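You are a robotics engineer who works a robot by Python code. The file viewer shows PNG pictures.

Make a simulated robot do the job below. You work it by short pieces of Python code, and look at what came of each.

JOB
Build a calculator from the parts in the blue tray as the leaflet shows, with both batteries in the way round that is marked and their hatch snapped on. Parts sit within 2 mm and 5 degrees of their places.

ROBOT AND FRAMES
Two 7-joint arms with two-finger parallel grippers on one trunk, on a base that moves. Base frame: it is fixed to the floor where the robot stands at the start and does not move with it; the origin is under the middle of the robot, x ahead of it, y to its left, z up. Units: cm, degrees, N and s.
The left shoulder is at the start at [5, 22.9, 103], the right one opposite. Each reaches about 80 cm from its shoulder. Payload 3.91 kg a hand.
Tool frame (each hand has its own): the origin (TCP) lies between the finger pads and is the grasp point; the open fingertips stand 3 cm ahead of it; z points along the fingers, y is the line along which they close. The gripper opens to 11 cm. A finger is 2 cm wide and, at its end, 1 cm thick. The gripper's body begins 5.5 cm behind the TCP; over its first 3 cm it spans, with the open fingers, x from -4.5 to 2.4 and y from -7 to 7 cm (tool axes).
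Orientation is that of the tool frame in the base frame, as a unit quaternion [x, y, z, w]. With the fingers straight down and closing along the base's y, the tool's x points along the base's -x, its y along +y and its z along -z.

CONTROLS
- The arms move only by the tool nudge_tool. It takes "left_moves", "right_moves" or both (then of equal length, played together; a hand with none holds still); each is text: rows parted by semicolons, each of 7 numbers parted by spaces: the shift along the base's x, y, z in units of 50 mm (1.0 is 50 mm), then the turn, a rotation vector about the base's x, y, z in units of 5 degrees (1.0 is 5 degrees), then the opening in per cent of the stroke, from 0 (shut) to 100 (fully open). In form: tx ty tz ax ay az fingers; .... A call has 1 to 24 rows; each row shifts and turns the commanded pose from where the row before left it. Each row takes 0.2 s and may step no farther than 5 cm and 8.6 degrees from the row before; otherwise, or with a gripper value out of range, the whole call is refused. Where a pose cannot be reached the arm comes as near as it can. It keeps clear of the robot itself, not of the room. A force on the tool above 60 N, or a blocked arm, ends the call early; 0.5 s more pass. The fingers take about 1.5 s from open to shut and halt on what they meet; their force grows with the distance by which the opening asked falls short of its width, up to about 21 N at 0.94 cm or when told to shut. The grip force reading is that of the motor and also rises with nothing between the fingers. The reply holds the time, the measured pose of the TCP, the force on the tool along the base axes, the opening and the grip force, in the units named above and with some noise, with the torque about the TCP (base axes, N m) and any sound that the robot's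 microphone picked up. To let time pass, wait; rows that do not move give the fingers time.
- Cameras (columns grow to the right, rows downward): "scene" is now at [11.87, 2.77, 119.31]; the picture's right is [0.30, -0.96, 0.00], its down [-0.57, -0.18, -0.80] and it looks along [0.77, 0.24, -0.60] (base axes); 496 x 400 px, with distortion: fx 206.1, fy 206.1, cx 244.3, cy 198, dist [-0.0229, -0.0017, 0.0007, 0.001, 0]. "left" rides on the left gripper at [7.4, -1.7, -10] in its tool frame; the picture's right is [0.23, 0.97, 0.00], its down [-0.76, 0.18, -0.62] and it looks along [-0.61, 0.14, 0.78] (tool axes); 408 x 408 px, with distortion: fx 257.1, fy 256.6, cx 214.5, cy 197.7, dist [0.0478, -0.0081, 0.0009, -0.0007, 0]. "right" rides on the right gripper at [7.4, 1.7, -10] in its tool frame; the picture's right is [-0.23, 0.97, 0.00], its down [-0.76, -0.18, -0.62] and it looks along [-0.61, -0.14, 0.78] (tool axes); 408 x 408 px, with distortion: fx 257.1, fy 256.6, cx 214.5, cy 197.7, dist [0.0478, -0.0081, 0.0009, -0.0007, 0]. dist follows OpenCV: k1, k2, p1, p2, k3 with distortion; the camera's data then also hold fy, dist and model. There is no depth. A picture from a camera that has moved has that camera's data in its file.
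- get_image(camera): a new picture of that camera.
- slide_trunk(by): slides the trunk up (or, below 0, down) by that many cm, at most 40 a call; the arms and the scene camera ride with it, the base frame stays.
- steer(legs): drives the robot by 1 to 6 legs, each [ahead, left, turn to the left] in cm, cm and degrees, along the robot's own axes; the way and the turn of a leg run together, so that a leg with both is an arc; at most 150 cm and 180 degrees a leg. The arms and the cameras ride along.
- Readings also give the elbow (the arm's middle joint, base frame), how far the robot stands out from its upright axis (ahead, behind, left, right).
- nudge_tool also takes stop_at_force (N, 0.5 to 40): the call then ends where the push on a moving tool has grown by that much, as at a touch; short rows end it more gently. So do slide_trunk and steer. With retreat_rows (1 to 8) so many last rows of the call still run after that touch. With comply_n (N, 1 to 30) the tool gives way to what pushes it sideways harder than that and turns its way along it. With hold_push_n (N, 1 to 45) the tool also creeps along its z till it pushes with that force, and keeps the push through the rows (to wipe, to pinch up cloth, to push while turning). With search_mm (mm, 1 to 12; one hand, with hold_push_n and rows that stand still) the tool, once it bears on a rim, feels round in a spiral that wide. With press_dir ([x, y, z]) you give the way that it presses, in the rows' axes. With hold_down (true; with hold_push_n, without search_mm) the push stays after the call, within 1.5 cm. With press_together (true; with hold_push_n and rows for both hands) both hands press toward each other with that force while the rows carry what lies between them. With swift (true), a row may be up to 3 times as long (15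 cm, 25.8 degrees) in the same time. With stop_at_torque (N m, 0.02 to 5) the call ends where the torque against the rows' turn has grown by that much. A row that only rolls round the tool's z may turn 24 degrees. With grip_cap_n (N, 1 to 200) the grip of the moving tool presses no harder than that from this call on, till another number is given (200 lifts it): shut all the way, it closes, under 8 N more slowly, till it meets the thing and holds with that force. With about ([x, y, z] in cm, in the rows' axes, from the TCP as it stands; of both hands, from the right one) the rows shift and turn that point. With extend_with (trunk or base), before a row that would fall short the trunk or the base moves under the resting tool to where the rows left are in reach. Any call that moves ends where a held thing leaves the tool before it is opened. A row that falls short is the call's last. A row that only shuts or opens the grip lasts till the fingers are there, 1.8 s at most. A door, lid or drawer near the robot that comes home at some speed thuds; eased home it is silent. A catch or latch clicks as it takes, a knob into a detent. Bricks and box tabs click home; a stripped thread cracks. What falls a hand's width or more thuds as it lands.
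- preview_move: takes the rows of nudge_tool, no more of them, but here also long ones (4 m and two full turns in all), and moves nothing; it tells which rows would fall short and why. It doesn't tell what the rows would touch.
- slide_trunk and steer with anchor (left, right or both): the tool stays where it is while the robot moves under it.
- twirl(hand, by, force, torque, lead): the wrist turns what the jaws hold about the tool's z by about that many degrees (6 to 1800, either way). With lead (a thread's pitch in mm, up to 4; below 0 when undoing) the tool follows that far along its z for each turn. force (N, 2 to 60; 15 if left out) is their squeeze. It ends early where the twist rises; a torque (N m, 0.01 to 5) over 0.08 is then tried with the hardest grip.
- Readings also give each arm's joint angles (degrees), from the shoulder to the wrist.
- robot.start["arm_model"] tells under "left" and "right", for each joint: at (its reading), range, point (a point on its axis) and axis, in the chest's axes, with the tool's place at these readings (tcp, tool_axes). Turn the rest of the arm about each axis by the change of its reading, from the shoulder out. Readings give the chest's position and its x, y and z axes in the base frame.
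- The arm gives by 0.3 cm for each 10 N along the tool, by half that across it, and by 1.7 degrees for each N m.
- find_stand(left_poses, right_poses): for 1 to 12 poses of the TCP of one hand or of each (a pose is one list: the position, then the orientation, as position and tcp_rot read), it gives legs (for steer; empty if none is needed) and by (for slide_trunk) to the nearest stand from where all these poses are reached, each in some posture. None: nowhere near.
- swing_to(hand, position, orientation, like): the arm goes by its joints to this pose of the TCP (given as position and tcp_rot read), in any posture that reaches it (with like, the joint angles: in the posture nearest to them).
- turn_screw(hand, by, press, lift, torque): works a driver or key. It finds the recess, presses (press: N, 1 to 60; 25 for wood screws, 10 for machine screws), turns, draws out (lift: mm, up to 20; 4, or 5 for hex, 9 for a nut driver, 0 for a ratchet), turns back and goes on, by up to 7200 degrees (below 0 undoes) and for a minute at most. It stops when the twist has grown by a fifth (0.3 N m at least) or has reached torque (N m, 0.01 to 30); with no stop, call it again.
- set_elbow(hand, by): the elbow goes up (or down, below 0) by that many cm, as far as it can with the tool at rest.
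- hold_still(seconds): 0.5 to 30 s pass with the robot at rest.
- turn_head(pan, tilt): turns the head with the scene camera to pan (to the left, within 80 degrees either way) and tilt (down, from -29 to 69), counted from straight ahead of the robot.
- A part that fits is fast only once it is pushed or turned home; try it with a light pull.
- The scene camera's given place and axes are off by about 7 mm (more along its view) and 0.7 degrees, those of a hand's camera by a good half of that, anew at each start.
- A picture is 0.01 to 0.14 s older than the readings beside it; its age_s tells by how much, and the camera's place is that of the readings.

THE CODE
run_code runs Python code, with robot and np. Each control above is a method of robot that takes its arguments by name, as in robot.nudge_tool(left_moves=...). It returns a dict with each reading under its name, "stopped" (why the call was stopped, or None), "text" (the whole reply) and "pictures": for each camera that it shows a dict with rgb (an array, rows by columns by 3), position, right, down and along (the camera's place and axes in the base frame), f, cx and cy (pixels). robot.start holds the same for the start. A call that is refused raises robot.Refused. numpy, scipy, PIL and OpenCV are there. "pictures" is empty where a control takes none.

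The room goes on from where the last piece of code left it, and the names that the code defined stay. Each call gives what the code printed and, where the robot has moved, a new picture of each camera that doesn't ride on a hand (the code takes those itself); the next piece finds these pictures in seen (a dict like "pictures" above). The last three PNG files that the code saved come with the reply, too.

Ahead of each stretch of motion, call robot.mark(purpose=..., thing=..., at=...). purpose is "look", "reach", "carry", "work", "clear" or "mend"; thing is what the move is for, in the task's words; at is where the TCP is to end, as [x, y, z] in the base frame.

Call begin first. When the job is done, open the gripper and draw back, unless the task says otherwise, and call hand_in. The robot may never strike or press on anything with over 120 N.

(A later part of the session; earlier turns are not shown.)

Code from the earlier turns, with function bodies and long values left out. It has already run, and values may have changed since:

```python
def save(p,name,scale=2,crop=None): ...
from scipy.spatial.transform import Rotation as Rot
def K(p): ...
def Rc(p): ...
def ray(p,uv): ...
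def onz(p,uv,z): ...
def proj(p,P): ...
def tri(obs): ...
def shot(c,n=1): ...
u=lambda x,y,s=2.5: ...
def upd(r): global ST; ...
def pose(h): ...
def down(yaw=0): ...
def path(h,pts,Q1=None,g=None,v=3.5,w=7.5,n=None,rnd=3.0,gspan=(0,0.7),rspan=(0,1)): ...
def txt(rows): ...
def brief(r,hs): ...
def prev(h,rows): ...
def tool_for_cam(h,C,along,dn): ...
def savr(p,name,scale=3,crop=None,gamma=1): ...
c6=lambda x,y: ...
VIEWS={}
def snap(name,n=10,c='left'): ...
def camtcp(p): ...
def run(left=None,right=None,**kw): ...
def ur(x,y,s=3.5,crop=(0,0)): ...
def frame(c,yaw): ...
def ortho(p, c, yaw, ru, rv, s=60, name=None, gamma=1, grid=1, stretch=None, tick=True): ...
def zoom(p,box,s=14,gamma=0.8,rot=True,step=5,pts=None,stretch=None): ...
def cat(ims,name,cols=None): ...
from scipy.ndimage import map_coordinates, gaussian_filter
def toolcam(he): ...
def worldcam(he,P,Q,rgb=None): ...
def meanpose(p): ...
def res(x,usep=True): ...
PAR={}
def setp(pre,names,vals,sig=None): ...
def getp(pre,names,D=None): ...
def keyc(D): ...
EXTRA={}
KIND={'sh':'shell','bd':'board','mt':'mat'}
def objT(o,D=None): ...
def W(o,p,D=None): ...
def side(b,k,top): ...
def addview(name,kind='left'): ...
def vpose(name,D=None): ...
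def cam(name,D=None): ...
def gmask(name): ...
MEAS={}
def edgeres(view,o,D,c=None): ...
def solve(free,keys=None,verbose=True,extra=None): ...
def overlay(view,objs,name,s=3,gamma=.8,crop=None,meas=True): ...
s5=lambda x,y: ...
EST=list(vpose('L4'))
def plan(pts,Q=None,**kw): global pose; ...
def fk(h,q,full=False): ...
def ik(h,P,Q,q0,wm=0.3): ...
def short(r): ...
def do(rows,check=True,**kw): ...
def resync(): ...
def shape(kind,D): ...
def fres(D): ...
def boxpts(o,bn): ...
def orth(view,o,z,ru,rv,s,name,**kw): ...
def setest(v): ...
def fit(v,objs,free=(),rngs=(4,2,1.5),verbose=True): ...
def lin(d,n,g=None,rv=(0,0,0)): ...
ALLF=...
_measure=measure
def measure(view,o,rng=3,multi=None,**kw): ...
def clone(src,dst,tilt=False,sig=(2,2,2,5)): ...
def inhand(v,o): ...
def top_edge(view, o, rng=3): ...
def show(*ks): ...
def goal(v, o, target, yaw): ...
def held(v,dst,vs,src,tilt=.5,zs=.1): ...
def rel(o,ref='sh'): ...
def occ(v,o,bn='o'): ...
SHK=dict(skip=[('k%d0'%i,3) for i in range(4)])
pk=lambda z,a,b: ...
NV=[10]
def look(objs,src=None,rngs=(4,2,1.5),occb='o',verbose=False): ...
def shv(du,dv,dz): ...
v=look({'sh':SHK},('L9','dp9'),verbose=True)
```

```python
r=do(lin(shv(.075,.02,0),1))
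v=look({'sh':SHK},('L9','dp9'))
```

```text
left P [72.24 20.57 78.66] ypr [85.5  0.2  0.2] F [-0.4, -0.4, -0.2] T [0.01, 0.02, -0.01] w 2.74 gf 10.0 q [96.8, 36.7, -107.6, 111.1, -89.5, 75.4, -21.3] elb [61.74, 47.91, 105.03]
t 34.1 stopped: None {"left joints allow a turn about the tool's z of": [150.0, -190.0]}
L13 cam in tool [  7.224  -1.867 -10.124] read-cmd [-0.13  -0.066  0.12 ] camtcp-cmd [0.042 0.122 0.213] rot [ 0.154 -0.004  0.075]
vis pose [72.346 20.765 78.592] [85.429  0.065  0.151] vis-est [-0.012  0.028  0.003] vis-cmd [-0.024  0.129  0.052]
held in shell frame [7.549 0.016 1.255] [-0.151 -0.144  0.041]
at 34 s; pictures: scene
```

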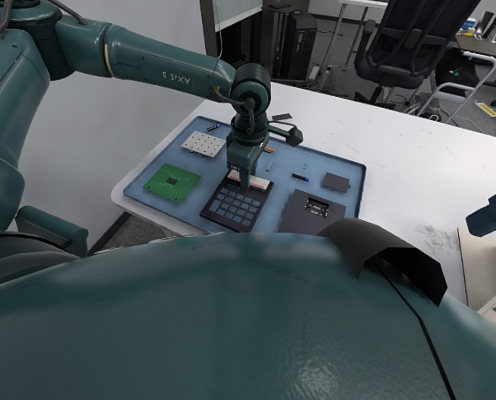

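```python
robot.mark(purpose="clear",thing="display",at=[float(x) for x in EST[0]])
r=do(lin([0,0,0],1,g=31)+lin([0,0,0],1,g=31))
v=look({'sh':dict(SHK,only=['k','out'])},('L9','dp9'))
KIND['dpI']='disp';setp('dpI','x y z yaw pitch roll',list(W('sh',[PAR['M.wu'],0,.42]))+[PAR['sh.yaw'],0,0],[1,1,.3,5,3,3])
VIEWS[v]['occ']=[]
for g in(5,3,2): top_edge(v,'dpI',g);solve(['dpI'],[(v,'dpI')],verbose=g<3)
print(rel('dpI'))
cat([zoom(VIEWS[v],(125,315,210,375),14,.6,pts=proj(cam(v),np.r_[boxpts('dpI','o'),pk(.2,1.57,5.19)]))],'a.png')
overlay(v,['dpI'],'b.png',3.4,crop=(0,140,408,408));
```

```text
left P [72.23 20.57 78.66] ypr [85.5  0.2  0.2] F [-0.4, 0.5, -1.2] T [-0.01, 0.0, 0.0] w 3.43 gf 0.0 q [96.7, 36.7, -107.6, 111.1, -89.5, 75.4, -21.2] elb [61.74, 47.91, 105.03]
t 34.9 stopped: None {'left_mean force': [-0.25, 0.08, 0.33], 'right_mean force': [0.11, -0.08, -0.05], "left joints allow a turn about the tool's z of": [150.0, -190.0]}
L14 cam in tool [  7.224  -1.867 -10.124] read-cmd [-0.14  -0.066  0.12 ] camtcp-cmd [0.032 0.123 0.214] rot [ 0.161 -0.005  0.077]
vis pose [72.315 20.773 78.592] [85.433  0.087  0.179] vis-est [-0.031  0.007  0.   ] vis-cmd [-0.055  0.137  0.052]
held in shell frame [7.516 0.02  1.255] [-0.147 -0.116  0.019]
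dpI x=72.415(0.011) y=20.738(0.020) z=75.144(0.066) yaw=-5.384(0.162) pitch=-1.095(1.318) roll=1.805(0.536)
{('L14', 'dpI'): 0.1}
(array([ 7.64 , -0.037,  0.492]), array([-0.458, -1.095,  1.805]))
at 35 s; pictures: scene, a.png, b.png
```

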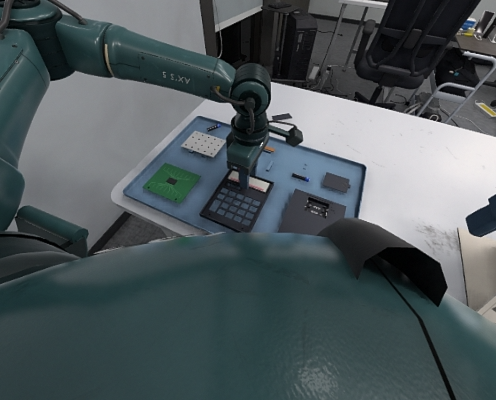

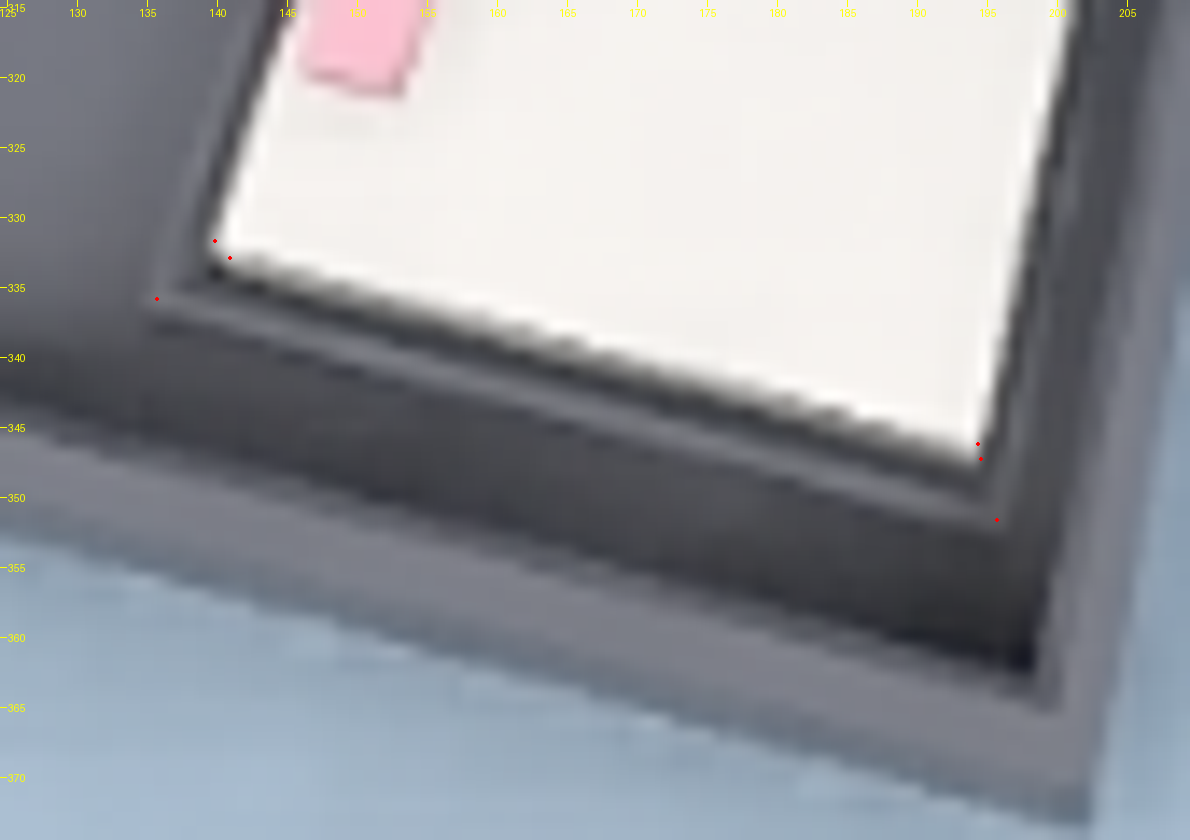

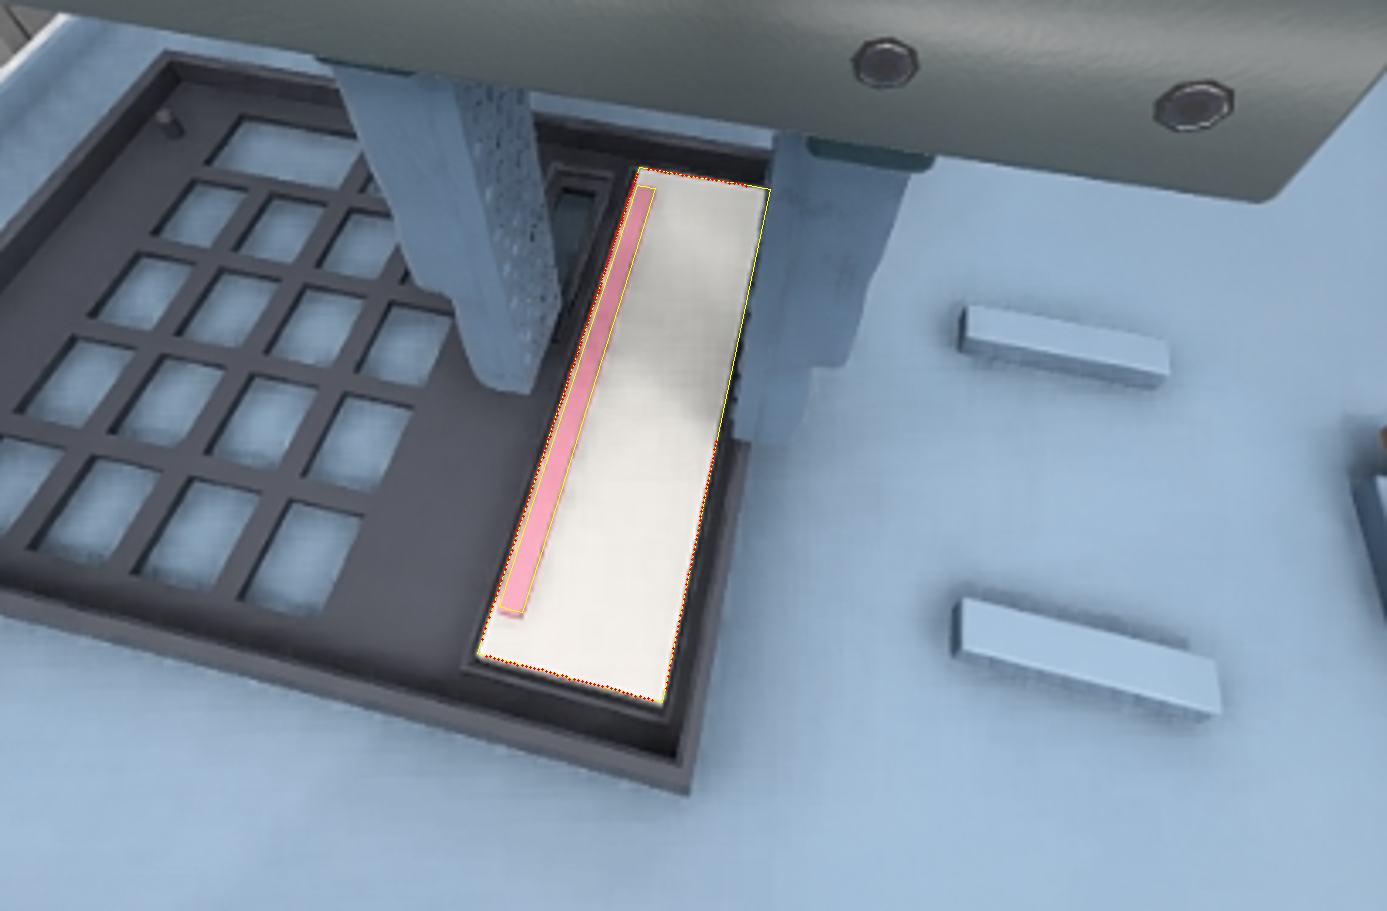

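```python
cat([zoom(VIEWS[v],(160,170,235,215),16,.5,pts=proj(cam(v),np.r_[boxpts('dpI','o'),pk(.2,1.57,5.19)]))],'a.png')
X=onz(cam('S3'),[s5(757,228),s5(827,247),s5(820,265),s5(750,244)],75.3);print(X,X.mean(0))
print(onz(cam('L10'),[ur(1360,426,3.4,(0,140))],75.3),onz(cam('L5'),[ur(1414,1011)],75.3))
G=np.array([84.9,19.55,81.0])
robot.mark(purpose="reach",thing="solar cell",at=[84.9,19.55,78.1])
r=do(plan([EST[0]+[0,0,2.6],G],down(85),g=30,v=2.5,rnd=1.2,gspan=(.3,.9)))
v=look({'sh':dict(SHK,only=['k','out']),'rb':dict(thr=8)},verbose=True)
overlay(v,['dpI'],'b.png',3.4,crop=(0,140,408,408));
```

```text
[[85.911 21.575 75.3  ]
 [85.759 17.434 75.3  ]
 [84.233 17.425 75.3  ]
 [84.515 21.554 75.3  ]] [85.105 19.497 75.3  ]
[[84.91  21.644 75.3  ]] [[84.886 21.648 75.3  ]]
left P [84.97 19.35 80.88] ypr [84.9  0.3  0.4] F [0.4, 1.1, 0.7] T [0.01, 0.0, -0.06] w 3.46 gf 0.1 q [94.6, 23.8, -102.7, 77.2, -83.0, 80.5, -42.8] elb [65.39, 41.73, 104.57]
t 36.8 stopped: None {"left joints allow a turn about the tool's z of": [130.0, -230.0]}
L15 cam in tool [  7.315  -1.725 -10.009] read-cmd [ 0.015 -0.063 -0.068] camtcp-cmd [ 0.017  0.048 -0.084] rot [0.059 0.359 0.116]
L15 x=0.156(0.018) y=0.077(0.016) z=0.025(0.042) a=0.082(0.112) b=0.042(0.097) c=0.204(0.062)
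{('L15', 'sh'): 0.1, ('L15', 'rb'): 0.1}
vis pose [85.127 19.483 80.897] [85.264  0.079  0.416] vis-est [ 0.227 -0.067 -0.103] vis-cmd [ 0.172  0.07  -0.051]
at 37 s; pictures: scene, a.png, b.png
```

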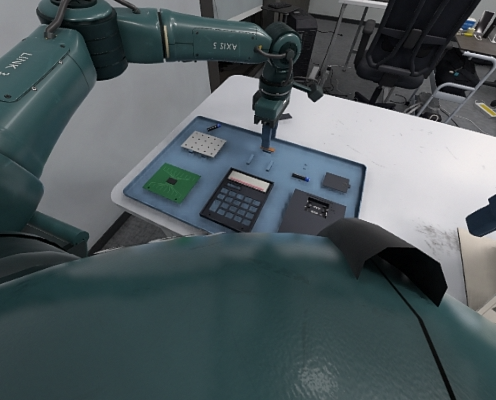

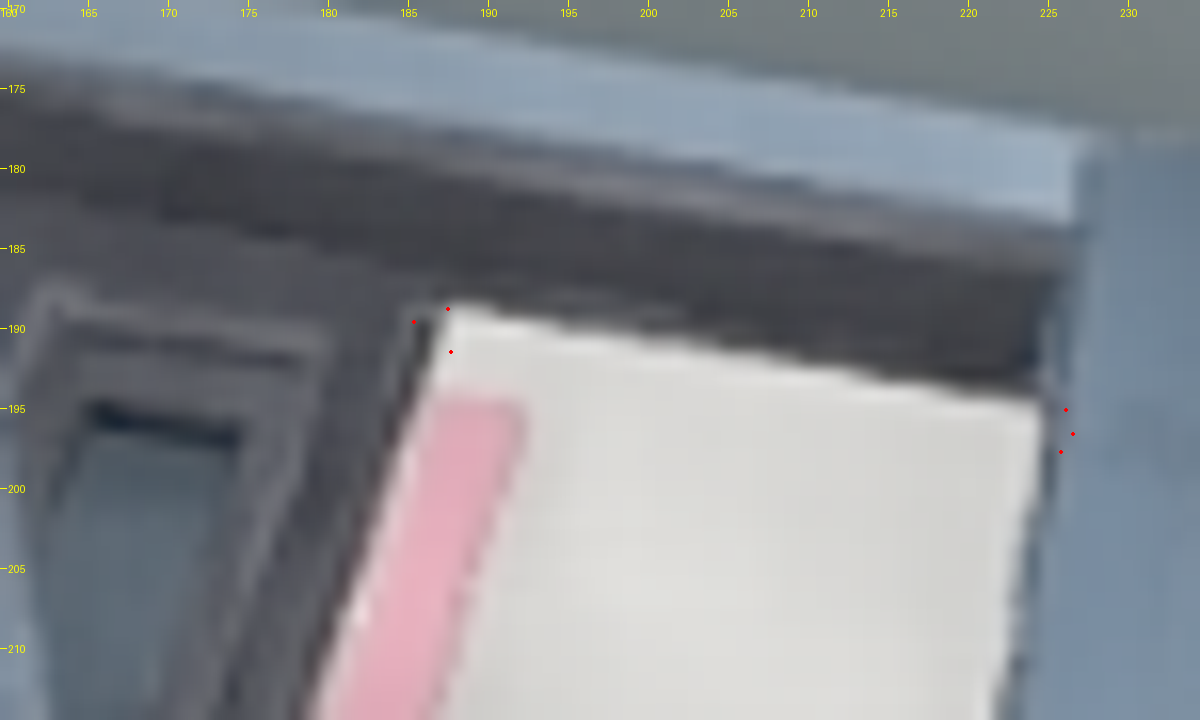

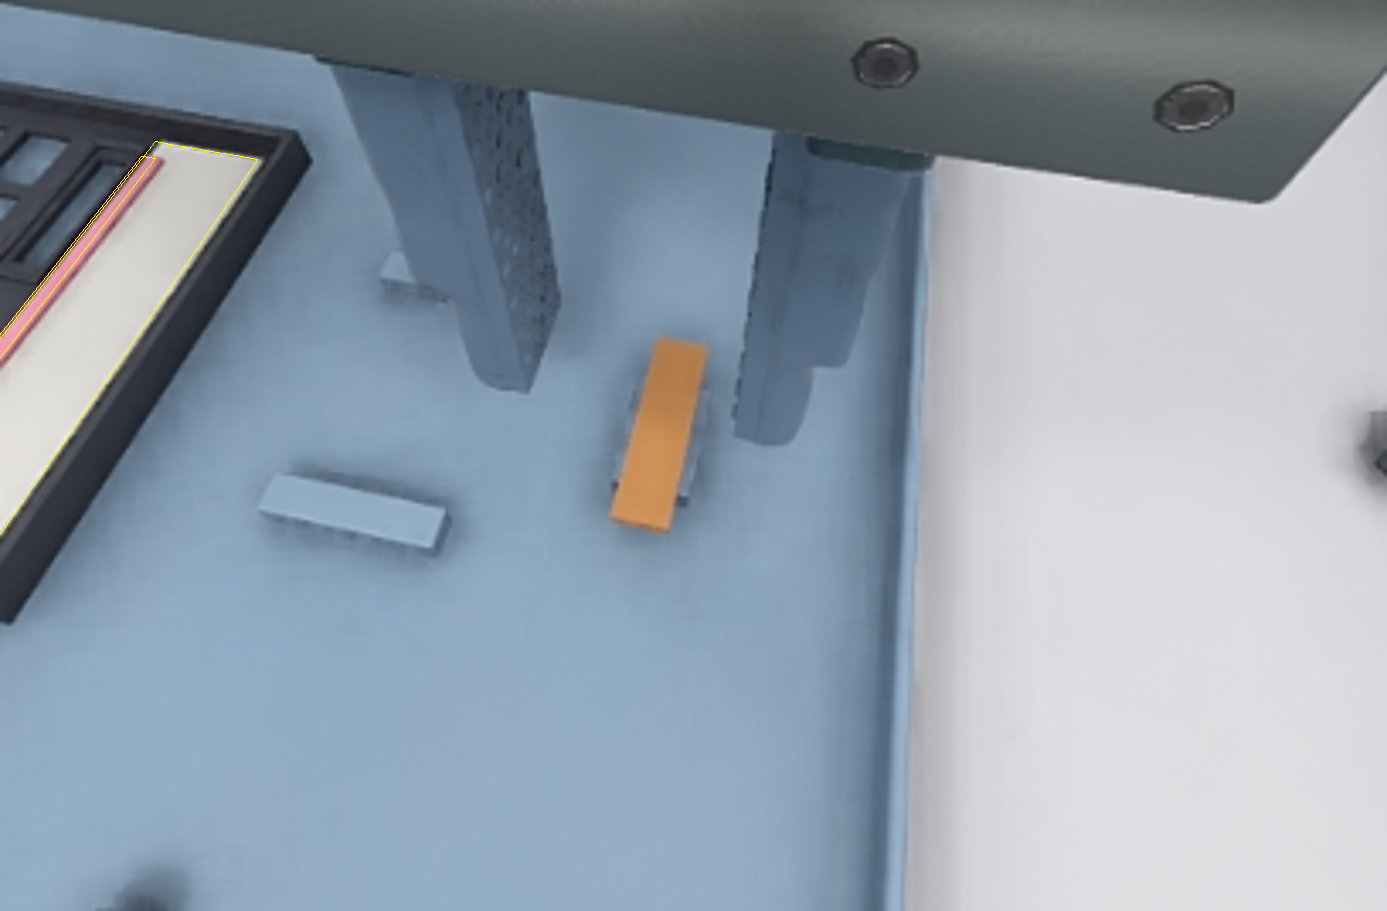

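```python
VIEWS['L15']['occ']=[]
_measure('L15','dpI',2.5,only=['o'],chan=[1,0,0],thr=10,skip=[('o',0),('o',2)]);m1=MEAS[('L15','dpI')]
_measure('L15','dpI',2.5,only=['z'],chan=[1,-1,0],thr=8);MEAS[('L15','dpI')]+=m1
top_edge('L14','dpI',2);m1=MEAS[('L14','dpI')];_measure('L14','dpI',2.5,only=['z'],chan=[1,-1,0],thr=8,skip=[('z',3)]);MEAS[('L14','dpI')]+=m1
solve(['dpI'],[('L14','dpI'),('L15','dpI')]);print(rel('dpI'))
cat([zoom(VIEWS['L15'],(20,165,100,225),16,.6,pts=proj(cam('L15'),np.r_[boxpts('dpI','o'),pk(.2,1.57,5.19)]))],'a.png')
u34=lambda x,y:ur(x,y,3.4,(0,140))
print(tri([(cam('L10'),u34(1360,426)),(cam('L5'),ur(1414,1011)),(cam('L15'),u34(660,337))]))
cat([zoom(VIEWS['L15'],(170,232,220,305),12,1),zoom(VIEWS['L10'],(370,255,408,328),12,1),zoom(VIEWS['L5'],(370,275,408,348),12,1)],'b.png')
```

```text
dpI x=72.402(0.008) y=20.743(0.012) z=75.143(0.034) yaw=-5.415(0.131) pitch=-2.335(1.101) roll=1.838(0.322)
{('L14', 'dpI'): 0.17, ('L15', 'dpI'): 0.35}
(array([ 7.627, -0.033,  0.49 ]), array([-0.488, -2.335,  1.838]))
(array([85.09 , 21.805, 75.059]), [0.30034076004352095, 0.43734197314712214, 0.5734516865728889])
at 37 s; pictures: a.png, b.png
```

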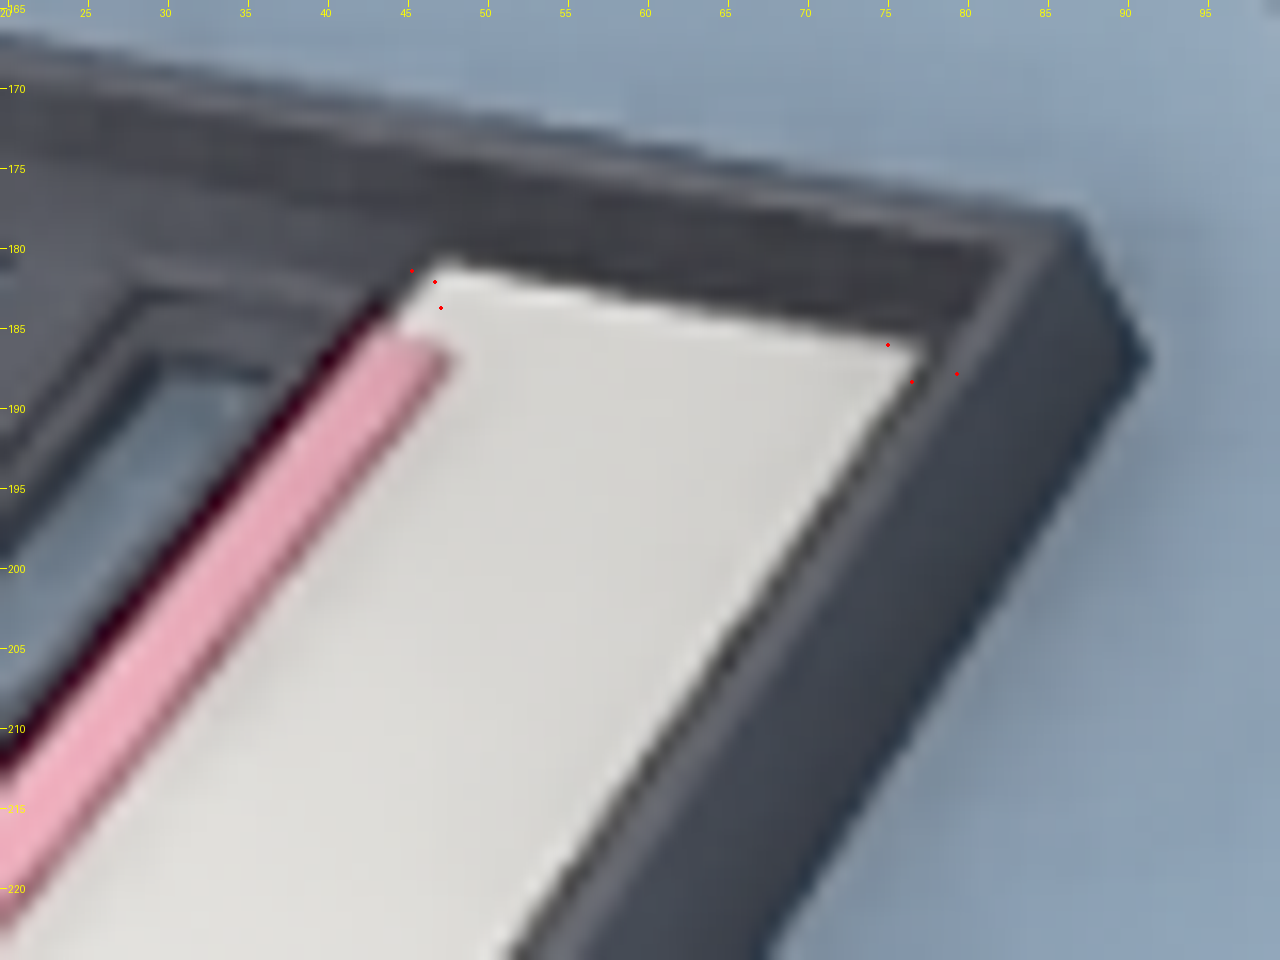

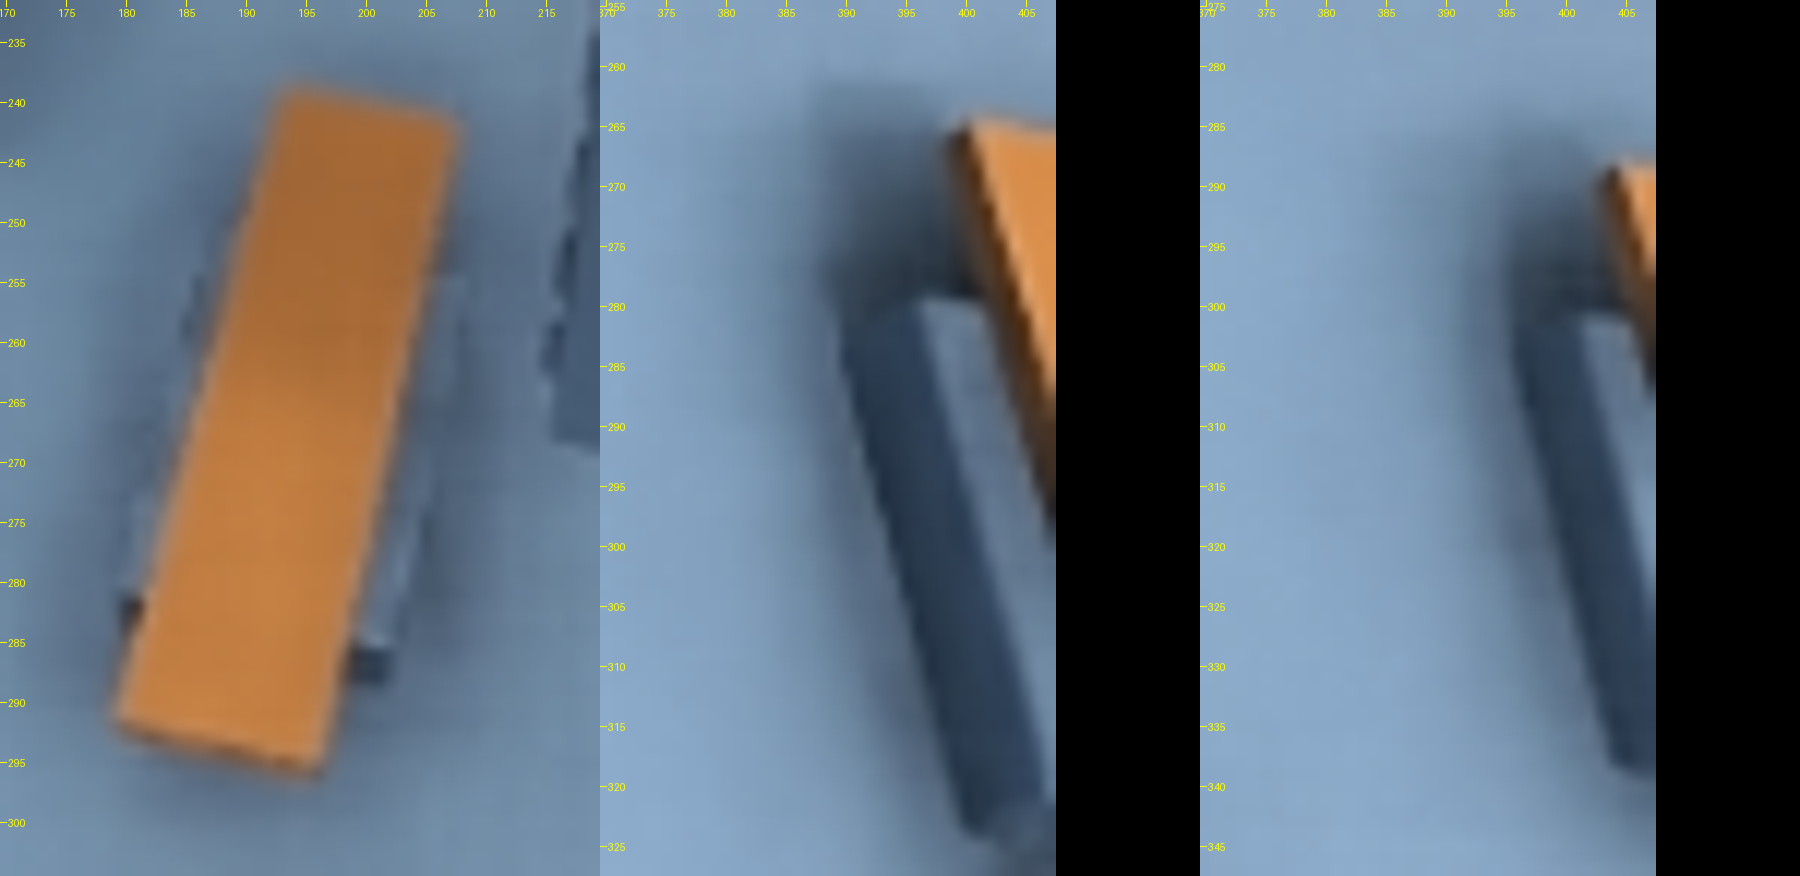

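```python
R_=lambda x,y:(407-x,407-y)
setp('so','x y z yaw',[85.45,19.65,75.15,-5],[2,2,2,5]);KIND['so']='solar';setp('M','la lb lt',[.56,2.05,.2],[.2,.3,.03])
EXTRA['solar']=lambda g:{'o':(0,0,g('la'),g('lb'),-g('lt'),0,'solid',1)}
SO=dict(chan=[1,0,-1],thr=10)
for vv in('L12','L13','L14'): measure(vv,'rb',2,thr=8)
for k in [k for k in MEAS if k[1] in('dp10','dpI') or k[0] in('L11','L13')]: del MEAS[k]
ALLF+=['L12','L14','L15','so','M.la','M.lb','dp9']
for g in(4,2):
    measure('L15','so',g,**SO);measure('S3','so',g,**SO)
    solve(['so','M.la','M.lb'],[('L15','so'),('S3','so')],verbose=False)
def ptres(D):
    X=W('so',[-D['M.la'],D['M.lb'],0],D)
    return np.concatenate([(proj(cam(vv,D),X)[0]-R_(*q))/.4 for vv,q in(('L10',(400.2,264.4)),('L5',(404.3,287.8)),('L15',(192.8,238.5)))])
solve(ALLF,extra=[ptres])
print(tri([(cam('L14'),R_(187.0,188.3)),(cam('L15'),R_(46.7,180.5))]))
def toS(X,o='sh'): t,R=objT(o);return (np.array(X)-t)@R
print(toS(tri([(cam('L14'),R_(187.0,188.3)),(cam('L15'),R_(46.7,180.5))])[0]))
print('solar win corner',toS(tri([(cam('L14'),R_(165.0,194.3)),(cam('L15'),R_(28.3,186.2))])[0]),'rim corner',toS(tri([(cam('L14'),R_(163.0,188.5)),(cam('L15'),R_(27.5,181.2))])[0]))
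print('wall corner',toS(tri([(cam('L4'),ur(941,783)),(cam('L15'),R_(86.8,177.7))])[0]))
print([vpose(x)[0] for x in('L8','L9','L12','L15')])
```

```text
he x=0.131(0.047) y=-0.276(0.027) z=-0.641(0.084) a=0.031(0.071) b=0.434(0.072) c=0.224(0.071)
fing a=0.966(0.008) w0=-0.020(0.033) w1=0.044(0.031) w2=0.027(0.031) d=0.165(0.051) z=3.001(0.039)
sh x=64.799(0.032) y=21.389(0.046) z=74.698(0.080) yaw=-4.903(0.080)
dp x=83.087(0.032) y=10.253(0.048) z=74.911(0.085) yaw=6.736(0.135)
bd x=65.575(0.046) y=38.071(0.059) z=75.658(0.116) yaw=-4.829(0.224)
mt x=80.462(0.078) y=36.830(0.057) z=75.849(0.133) yaw=-4.768(0.321)
rb x=79.807(0.031) y=20.074(0.046) z=74.960(0.088) yaw=-4.994(0.105)
L3 x=-0.099(0.055) y=-0.085(0.057) z=0.066(0.057) a=-0.025(0.094) b=0.165(0.099) c=0.120(0.068)
L4 x=0.070(0.028) y=0.022(0.028) z=0.064(0.027) a=0.022(0.079) b=-0.040(0.070) c=0.008(0.050)
L5 x=-0.004(0.028) y=-0.030(0.027) z=0.072(0.027) a=0.027(0.078) b=-0.016(0.070) c=-0.074(0.050)
L6 x=-0.076(0.037) y=-0.015(0.038) z=-0.050(0.045) a=-0.068(0.108) b=0.038(0.089) c=-0.038(0.062)
L7 x=0.046(0.033) y=-0.025(0.034) z=-0.024(0.041) a=0.010(0.116) b=-0.007(0.119) c=0.045(0.105)
L8 x=0.004(0.033) y=-0.016(0.034) z=0.052(0.040) a=0.039(0.116) b=0.004(0.119) c=0.043(0.105)
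S3 x=0.359(0.129) y=0.180(0.179) z=-1.276(0.202) a=-0.077(0.193) b=-0.215(0.187) c=-0.373(0.134)
M.pu pu=1.862(0.005)
M.pv pv=2.086(0.005)
M.ka ka=0.693(0.003)
M.kb kb=0.847(0.003)
M.t t=0.222(0.009)
M.wu wu=7.570(0.018)
M.wa wa=1.054(0.006)
M.wb wb=4.629(0.018)
M.su su=4.955(0.013)
M.sv sv=2.831(0.015)
M.sa sa=0.396(0.007)
M.sb sb=1.694(0.013)
M.ou ou=1.987(0.008)
M.oa oa=7.655(0.020)
M.ob ob=5.959(0.016)
M.oh oh=0.763(0.014)
M.oz oz=-0.302(0.042)
M.da da=1.433(0.006)
M.db db=4.955(0.014)
M.ba ba=4.500(0.019)
M.bb bb=5.491(0.022)
M.ma ma=3.723(0.023)
M.mb mb=5.273(0.025)
M.ra ra=1.793(0.006)
M.rb rb=0.384(0.003)
M.rv rv=2.816(0.009)
L10 x=-0.003(0.026) y=-0.002(0.026) z=-0.061(0.027) a=0.036(0.072) b=0.033(0.061) c=-0.064(0.050)
L12 x=0.056(0.026) y=-0.009(0.026) z=-0.029(0.027) a=0.040(0.072) b=0.071(0.061) c=-0.067(0.050)
L14 x=-0.012(0.026) y=0.086(0.026) z=-0.071(0.027) a=-0.053(0.073) b=-0.023(0.062) c=-0.100(0.050)
L15 x=0.011(0.045) y=0.072(0.031) z=0.004(0.043) a=0.010(0.114) b=-0.034(0.097) c=0.045(0.082)
so x=85.302(0.043) y=19.612(0.050) z=75.324(0.092) yaw=-4.911(0.382)
M.la la=0.555(0.008)
M.lb lb=2.015(0.011)
dp9 x=83.125(0.020) y=10.326(0.042) z=74.945(0.085) yaw=6.748(0.183)
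{('L3', 'sh'): 0.21, ('L4', 'sh'): 0.1, ('S3', 'sh'): 0.17, ('L5', 'sh'): 0.1, ('L6', 'sh'): 0.08, ('L3', 'dp'): 0.27, ('L5', 'dp'): 0.1, ('L6', 'dp'): 0.18, ('S3', 'dp'): 0.23, ('L3', 'bd'): 0.09, ('L3', 'mt'): 0.09, ('S3', 'bd'): 0.19, ('S3', 'mt'): 0.1, ('L4', 'rb'): 0.07, ('L5', 'rb'): 0.09, ('L7', 'dp'): 0.12, ('L8', 'dp'): 0.12, ('L9', 'dp9'): 0.19, ('L10', 'sh'): 0.09, ('L10', 'rb'): 0.09, ('L12', 'sh'): 0.09, ('L14', 'sh'): 0.09, ('L15', 'sh'): 0.09, ('L15', 'rb'): 0.09, ('L12', 'rb'): 0.09, ('L14', 'rb'): 0.08, ('L15', 'so'): 0.03, ('S3', 'so'): 0.06}
(array([71.371, 25.957, 75.179]), [0.17821081952838327, 0.15173880927939165])
[6.157 5.114 0.48 ]
solar win corner [4.607 4.46  0.097] rim corner [4.338 4.871 0.244]
wall corner [9.639 5.922 0.81 ]
[array([83.137, 10.38 , 77.494]), array([83.151, 10.309, 77.624]), array([72.262, 20.705, 78.6  ]), array([84.982, 19.478, 80.876])]
at 37 s; pictures: none, as the robot has not moved
```

```python
zz=PAR['sh.z']+.45
print(toS(onz(cam('L15'),[R_(46.7,180.5),R_(77.3,185.7)],zz)))
print(toS(onz(cam('L14'),[R_(187.0,188.3),R_(224.5,194.7),R_(139.5,331.7),R_(194.5,346.2)],zz)))
setest('L15')
G=W('so',[0,0,0]);G[2]=78.45
r=do(plan([G],down(90+PAR['so.yaw']),g=22,v=1.2,gspan=(0,.4)))
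v=look({'rb':dict(thr=8),'sh':dict(SHK,only=['k','out'])},verbose=True)
measure(v,'so',4,**SO);ALLF.append(v);solve(ALLF,verbose=False,extra=[ptres]);measure(v,'so',2,**SO);solve(ALLF,verbose=False,extra=[ptres]);show('so','rb','sh','he');print(vpose(v)[0],inhand(v,'so')[0],getp('M','la lb'))
overlay(v,['so','rb'],'b.png',3.4,crop=(0,140,408,408));
```

```text
[[6.117 5.154 0.45 ]
 [9.006 5.168 0.45 ]]
[[ 6.153  5.123  0.45 ]
 [ 8.978  5.121  0.45 ]
 [ 6.188 -5.002  0.45 ]
 [ 9.047 -5.009  0.45 ]]
left P [85.36 19.67 78.43] ypr [85.1 -0.1 -0.1] F [0.6, 0.3, 0.6] T [-0.02, -0.03, 0.0] w 2.32 gf 0.2 q [92.3, 23.3, -103.7, 75.9, -84.8, 78.1, -43.3] elb [65.62, 41.52, 103.35]
t 38.2 stopped: None {"left joints allow a turn about the tool's z of": [120.0, -230.0]}
L16 cam in tool [  7.335  -1.613 -10.069] read-cmd [ 0.084  0.122 -0.092] camtcp-cmd [ 0.005  0.194 -0.074] rot [0.047 0.218 0.028]
L16 x=0.106(0.019) y=-0.025(0.017) z=0.021(0.033) a=0.015(0.112) b=0.119(0.111) c=0.074(0.103)
{('L16', 'rb'): 0.1, ('L16', 'sh'): 0.78}
vis pose [85.427 19.681 78.46 ] [85.163 -0.092  0.013] vis-est [0.125 0.068 0.01 ] vis-cmd [ 0.151  0.133 -0.062]
so {'x': 85.252, 'y': 19.599, 'z': 75.364, 'yaw': -4.924}
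rb {'x': 79.775, 'y': 20.056, 'z': 75.012, 'yaw': -4.97}
sh {'x': 64.8, 'y': 21.387, 'z': 74.708, 'yaw': -4.893}
he {'x': 0.123, 'y': -0.28, 'z': -0.639, 'a': 0.016, 'b': 0.455, 'c': 0.219}
[85.37  19.69  78.452] [0.103 0.112 3.088] [0.551 2.009]
at 38 s; pictures: scene, b.png
```

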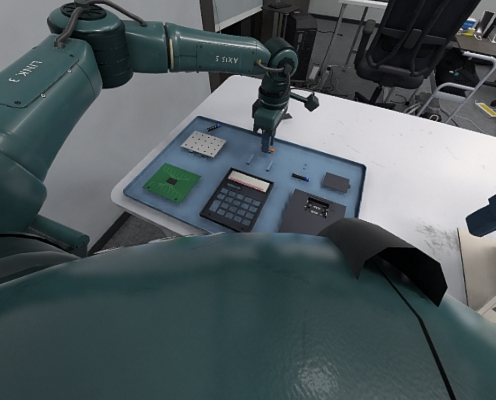

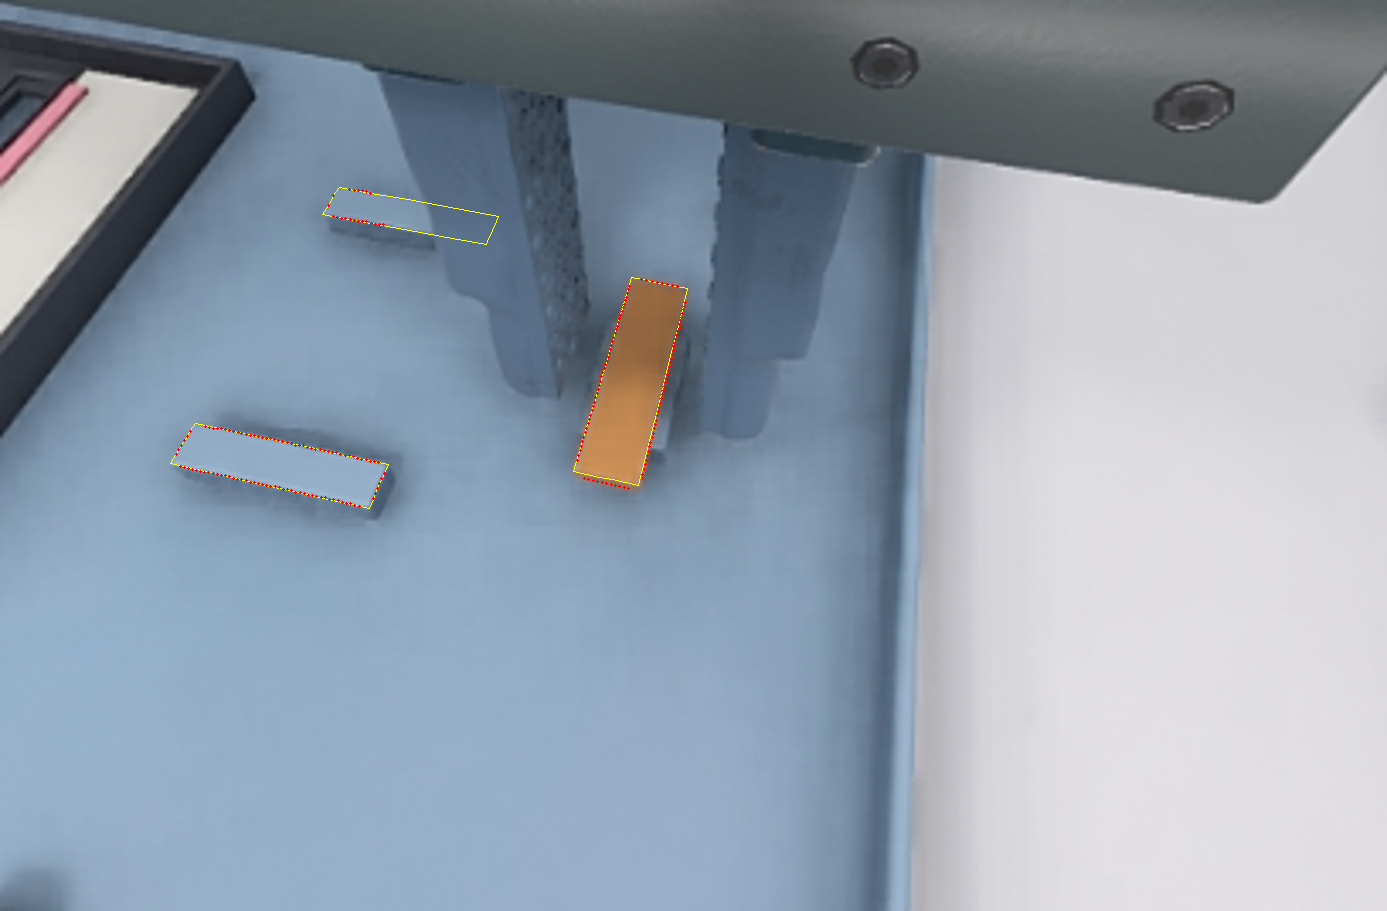

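```python
def lineprof(view,z,ru,vs,chan,pol,o='sh',thr=4):
    c=cam(view);g=c['rgb']@np.array(chan,float);U=np.arange(ru[0],ru[1],.005);m=gmask(view) if VIEWS[view]['kind']=='left' else np.zeros(g.shape);out=[]
    for vv in vs:
        f=lambda d:(lambda q:map_coordinates(g,[q[:,1],q[:,0]],order=3,mode='nearest'))(proj(c,W(o,np.c_[U+d,U*0+vv,U*0+z])))
        q=proj(c,W(o,[[ru[0],vv,z],[ru[1],vv,z]]))
        if q.min()<3 or q.max()>404 or m[int(q[:,1].mean()),int(q[:,0].mean())]: continue
        gr=(f(.04)-f(-.04))*pol;i=gr.argmax()
        if 0<i<len(U)-1 and gr[i]>thr: out.append((vv,U[i]))
    out=np.array(out)
    if len(out)<5: return None
    p=np.polyfit(out[:,0],out[:,1],1);return 'v %.1f..%.1f slope %.3f deg u0 %.3f sd %.3f'%(out[0,0],out[-1,0],np.degrees(p[0]),p[1],np.std(out[:,1]-np.polyval(p,out[:,0])))
vs=np.arange(-4,4.01,.1)
for vv in('L13','L14','L15','L16'):
    VIEWS[vv]['occ']=[];dz=.8 if vv=='L13' else 0
    print(vv,'strip far',lineprof(vv,.45+dz,(6.45,7.1),vs,[0,1,0],1))
    print(vv,'near edge',lineprof(vv,.45+dz,(5.7,6.45),vs,[1,0,0],1))
    print(vv,'far edge',lineprof(vv,.45+dz,(8.6,9.4),vs,[1,0,0],-1))
    print(vv,'wall',lineprof(vv,-.25 if vv in('L15','L16') else .76,(9.3,10),vs,[0,0,1],1))
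```

```text
L13 strip far v -4.0..4.0 slope 0.354 deg u0 6.644 sd 0.010
L13 near edge v -4.0..4.0 slope 0.370 deg u0 6.120 sd 0.008
L13 far edge v -4.0..-1.4 slope -0.177 deg u0 8.984 sd 0.003
L13 wall v -4.0..-1.2 slope 1.775 deg u0 9.720 sd 0.051
L14 strip far v -4.0..4.0 slope 0.051 deg u0 6.722 sd 0.011
L14 near edge v -4.0..4.0 slope 0.018 deg u0 6.199 sd 0.006
L14 far edge v -4.0..-0.8 slope 0.066 deg u0 9.048 sd 0.004
L14 wall v -4.0..-1.2 slope -0.535 deg u0 9.588 sd 0.089
L15 strip far v -1.0..4.0 slope 0.031 deg u0 6.668 sd 0.006
L15 near edge v 0.0..4.0 slope -0.173 deg u0 6.117 sd 0.007
L15 far edge v -3.8..4.0 slope 0.030 deg u0 9.014 sd 0.006
L15 wall v -4.0..4.0 slope 0.026 deg u0 9.739 sd 0.006
L16 strip far v 2.1..4.0 slope 0.019 deg u0 6.606 sd 0.005
L16 near edge v 3.1..4.0 slope 0.069 deg u0 6.022 sd 0.003
L16 far edge v -0.8..4.0 slope -0.102 deg u0 8.977 sd 0.006
L16 wall v -2.3..4.0 slope -0.104 deg u0 9.732 sd 0.006
at 38 s; pictures: none, as the robot has not moved
```

```python
setp('dp','pitch roll',[0,0],[1,2]);setp('dp9','pitch roll',[0,0],[1,2]);del MEAS[('L16','sh')]
setest('L16')
r=do(lin(EST[1].apply([.1,.11,0]),1,g=12.5)+lin([0,0,0],1,g=12.5))
v=look({'rb':dict(thr=8),'so':SO},verbose=True);print(inhand(v,'so')[0])
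cat([zoom(VIEWS[v],(150,205,230,295),12,.8,pts=proj(cam(v),boxpts('so','o')))],'a.png')
```

```text
left P [85.22 19.7  78.56] ypr [85.1 -0.1 -0.1] F [0.2, -0.7, -0.8] T [-0.01, 0.03, 0.03] w 1.54 gf 0.0 q [92.5, 23.5, -103.7, 76.5, -84.8, 78.3, -42.9] elb [65.63, 41.27, 103.59]
t 38.9 stopped: None {"left joints allow a turn about the tool's z of": [130.0, -220.0]}
L17 cam in tool [ 7.512 -1.658 -9.929] read-cmd [0.062 0.242 0.039] camtcp-cmd [ 0.004  0.13  -0.086] rot [0.026 0.264 0.035]
L17 x=0.001(0.009) y=0.000(0.012) z=0.072(0.023) a=-0.003(0.105) b=0.033(0.106) c=-0.019(0.078)
{('L17', 'rb'): 0.1, ('L17', 'so'): 0.0}
vis pose [85.192 19.644 78.57 ] [85.073 -0.069 -0.053] vis-est [-0.06   0.045  0.118] vis-cmd [0.034 0.186 0.048]
[ 0.043 -0.06   3.206]
at 39 s; pictures: scene, a.png
```

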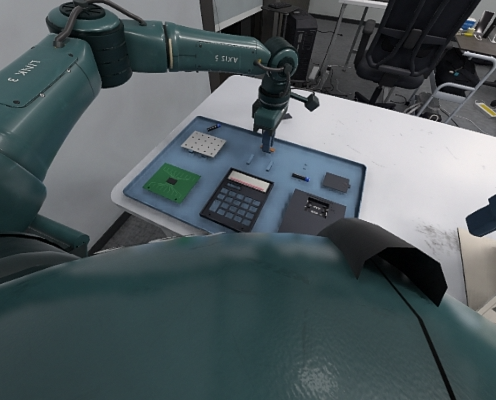

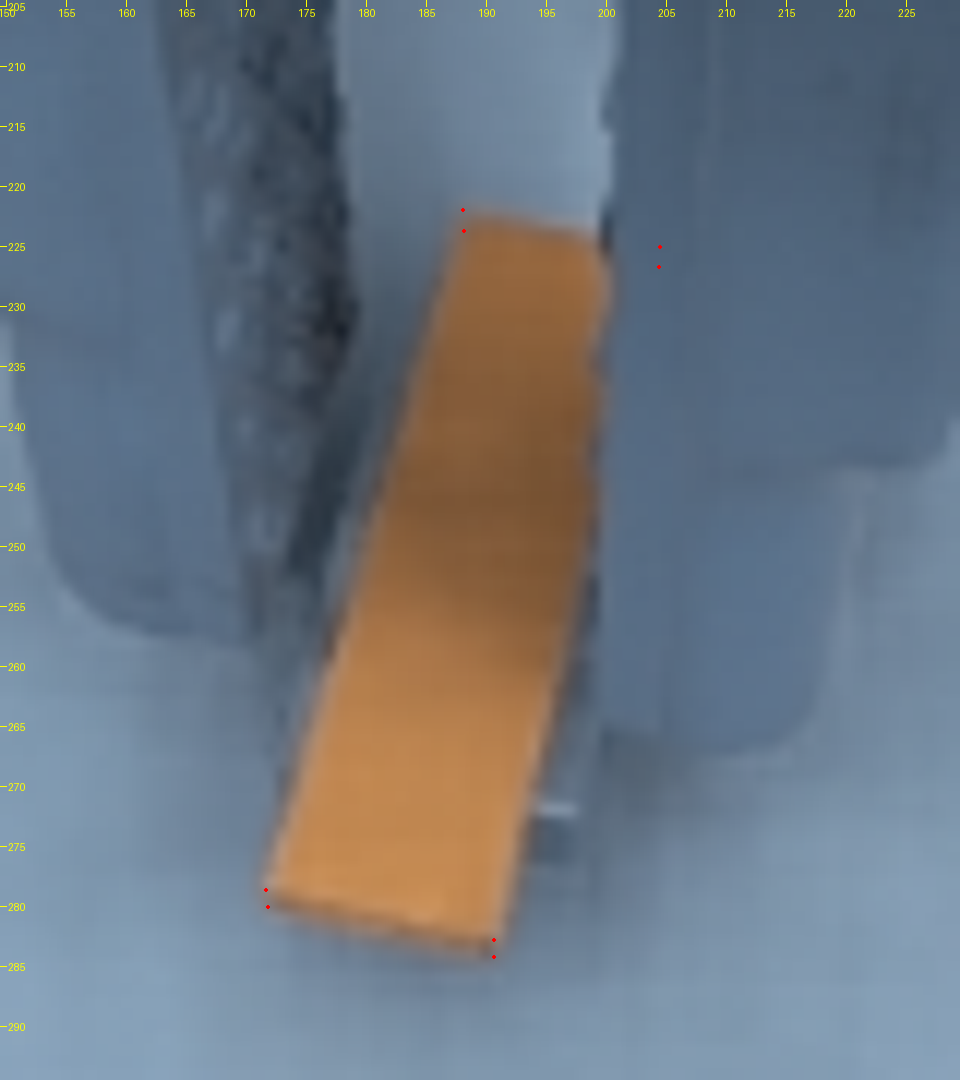

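```python
r=do(lin(EST[1].apply([0,.04,0.15]),1)+lin([0,0,-.6],7),stop_at_force=2.5)
v=look({'rb':dict(thr=8),'so':SO},verbose=True);print(inhand(v,'so')[0])
cat([zoom(VIEWS[v],(150,205,230,295),12,.8,pts=proj(cam(v),boxpts('so','o')))],'a.png')
```

```text
left P [85.16 19.56 78.14] ypr [85.1 -0.1 -0.1] F [0.1, 0.0, 0.6] T [-0.02, 0.01, 0.02] w 1.54 gf 0.0 q [92.0, 23.4, -103.8, 76.4, -85.1, 77.8, -42.9] elb [65.56, 41.34, 103.15]
t 40.9 stopped: stopped in row 7 (left hand): the force on the tool changed by as much as was asked; the commanded pose now lies on the row's line, as far along as the tool got {"left joints allow a turn about the tool's z of": [120.0, -210.0], 'stopped in row 7 (left hand)': "the force on the tool changed by as much as was asked; the commanded pose now lies on the row's line, as far along as the tool got"}
L18 cam in tool [  7.287  -1.699 -10.038] read-cmd [0. 0. 0.] camtcp-cmd [-0.003  0.117 -0.006] rot [0.032 0.043 0.034]
L18 x=-0.013(0.009) y=-0.024(0.012) z=-0.010(0.023) a=-0.035(0.104) b=0.011(0.106) c=0.002(0.077)
{('L18', 'rb'): 0.1, ('L18', 'so'): 0.1}
vis pose [85.145 19.595 78.127] [85.075 -0.063 -0.047] vis-est [-0.015  0.035 -0.013] vis-cmd [-0.015  0.035 -0.013]
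[-0.01  -0.103  2.763]
at 41 s; pictures: scene, a.png
```

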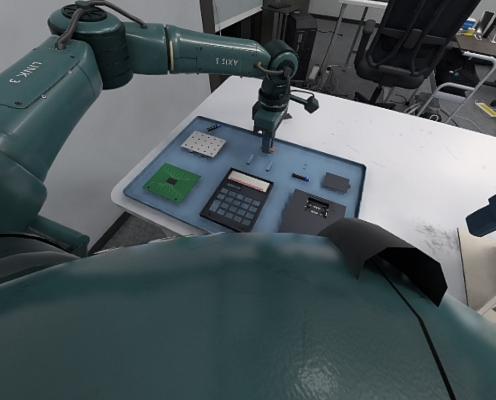

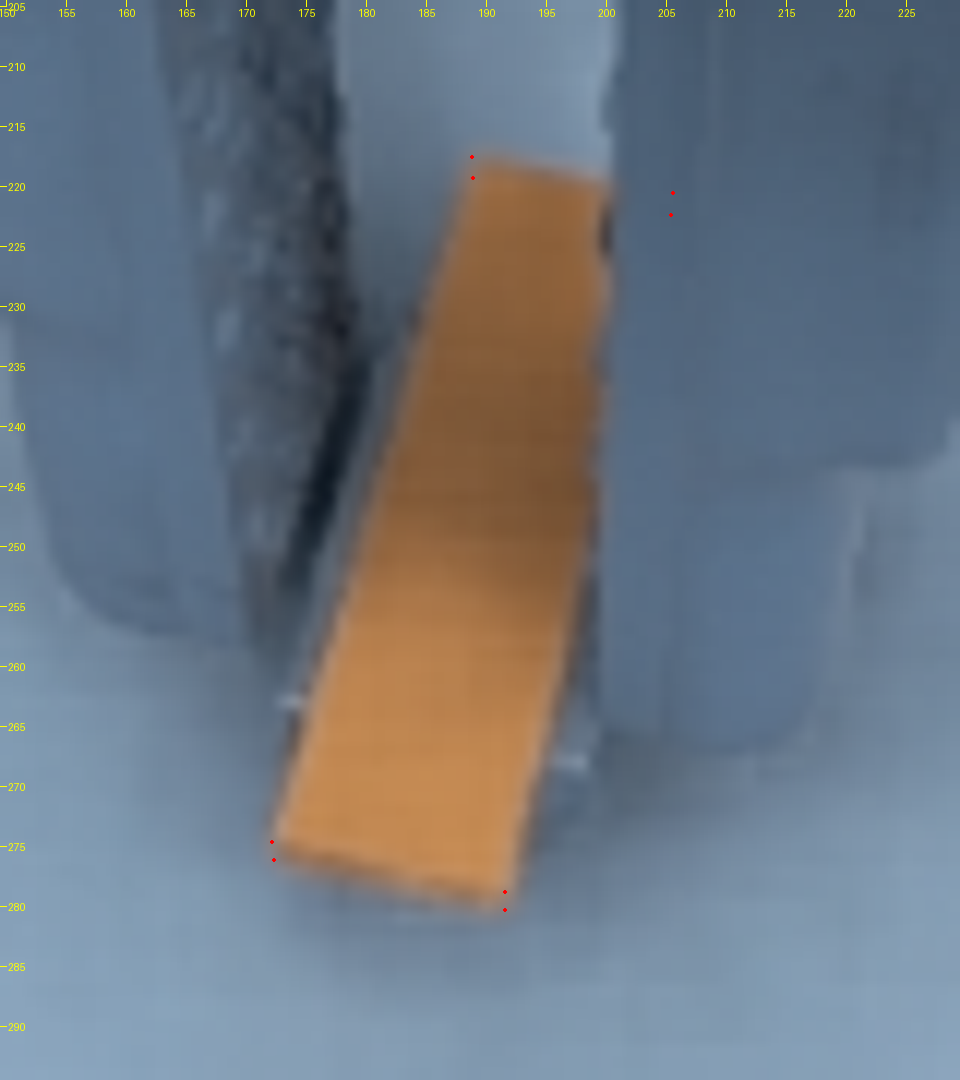

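```python
r=do(lin(EST[1].apply([0,-.05,-.03]),1)+lin([0,0,0],1,g=0),grip_cap_n=8)
v=look({'rb':dict(thr=8)},verbose=True)
clone('so','soH',sig=(1,1,.03,5))
for g in(4,2): measure(v,'soH',g,**SO);solve(['soH'],[(v,'soH')],verbose=g<3)
print(inhand(v,'soH')[0]);HS=(v,'soH')
cat([zoom(VIEWS[v],(150,205,230,295),12,.8,pts=proj(cam(v),boxpts('soH','o')))],'a.png')
```

```text
left P [85.16 19.64 78.16] ypr [85.1  0.1  0.1] F [-0.6, -0.3, 0.3] T [-0.03, -0.01, 0.0] w 1.05 gf 8.3 q [92.0, 23.5, -103.8, 76.6, -85.1, 77.8, -42.9] elb [65.6, 41.74, 103.2]
t 41.6 stopped: None {"left joints allow a turn about the tool's z of": [120.0, -210.0]}
L19 cam in tool [ 7.413 -1.6   -9.991] read-cmd [-0.05   0.084 -0.01 ] camtcp-cmd [-0.124  0.1   -0.056] rot [-0.043  0.039 -0.028]
L19 x=0.002(0.017) y=0.023(0.017) z=0.001(0.031) a=-0.026(0.112) b=0.010(0.114) c=-0.045(0.103)
{('L19', 'rb'): 0.1}
vis pose [85.125 19.671 78.138] [84.997  0.05   0.025] vis-est [-0.07   0.08  -0.019] vis-cmd [-0.085  0.115 -0.032]
soH x=85.118(0.045) y=19.624(0.017) z=75.366(0.030) yaw=-5.515(1.652)
{('L19', 'soH'): 0.08}
[0.046 0.002 2.772]
at 42 s; pictures: scene, a.png
```

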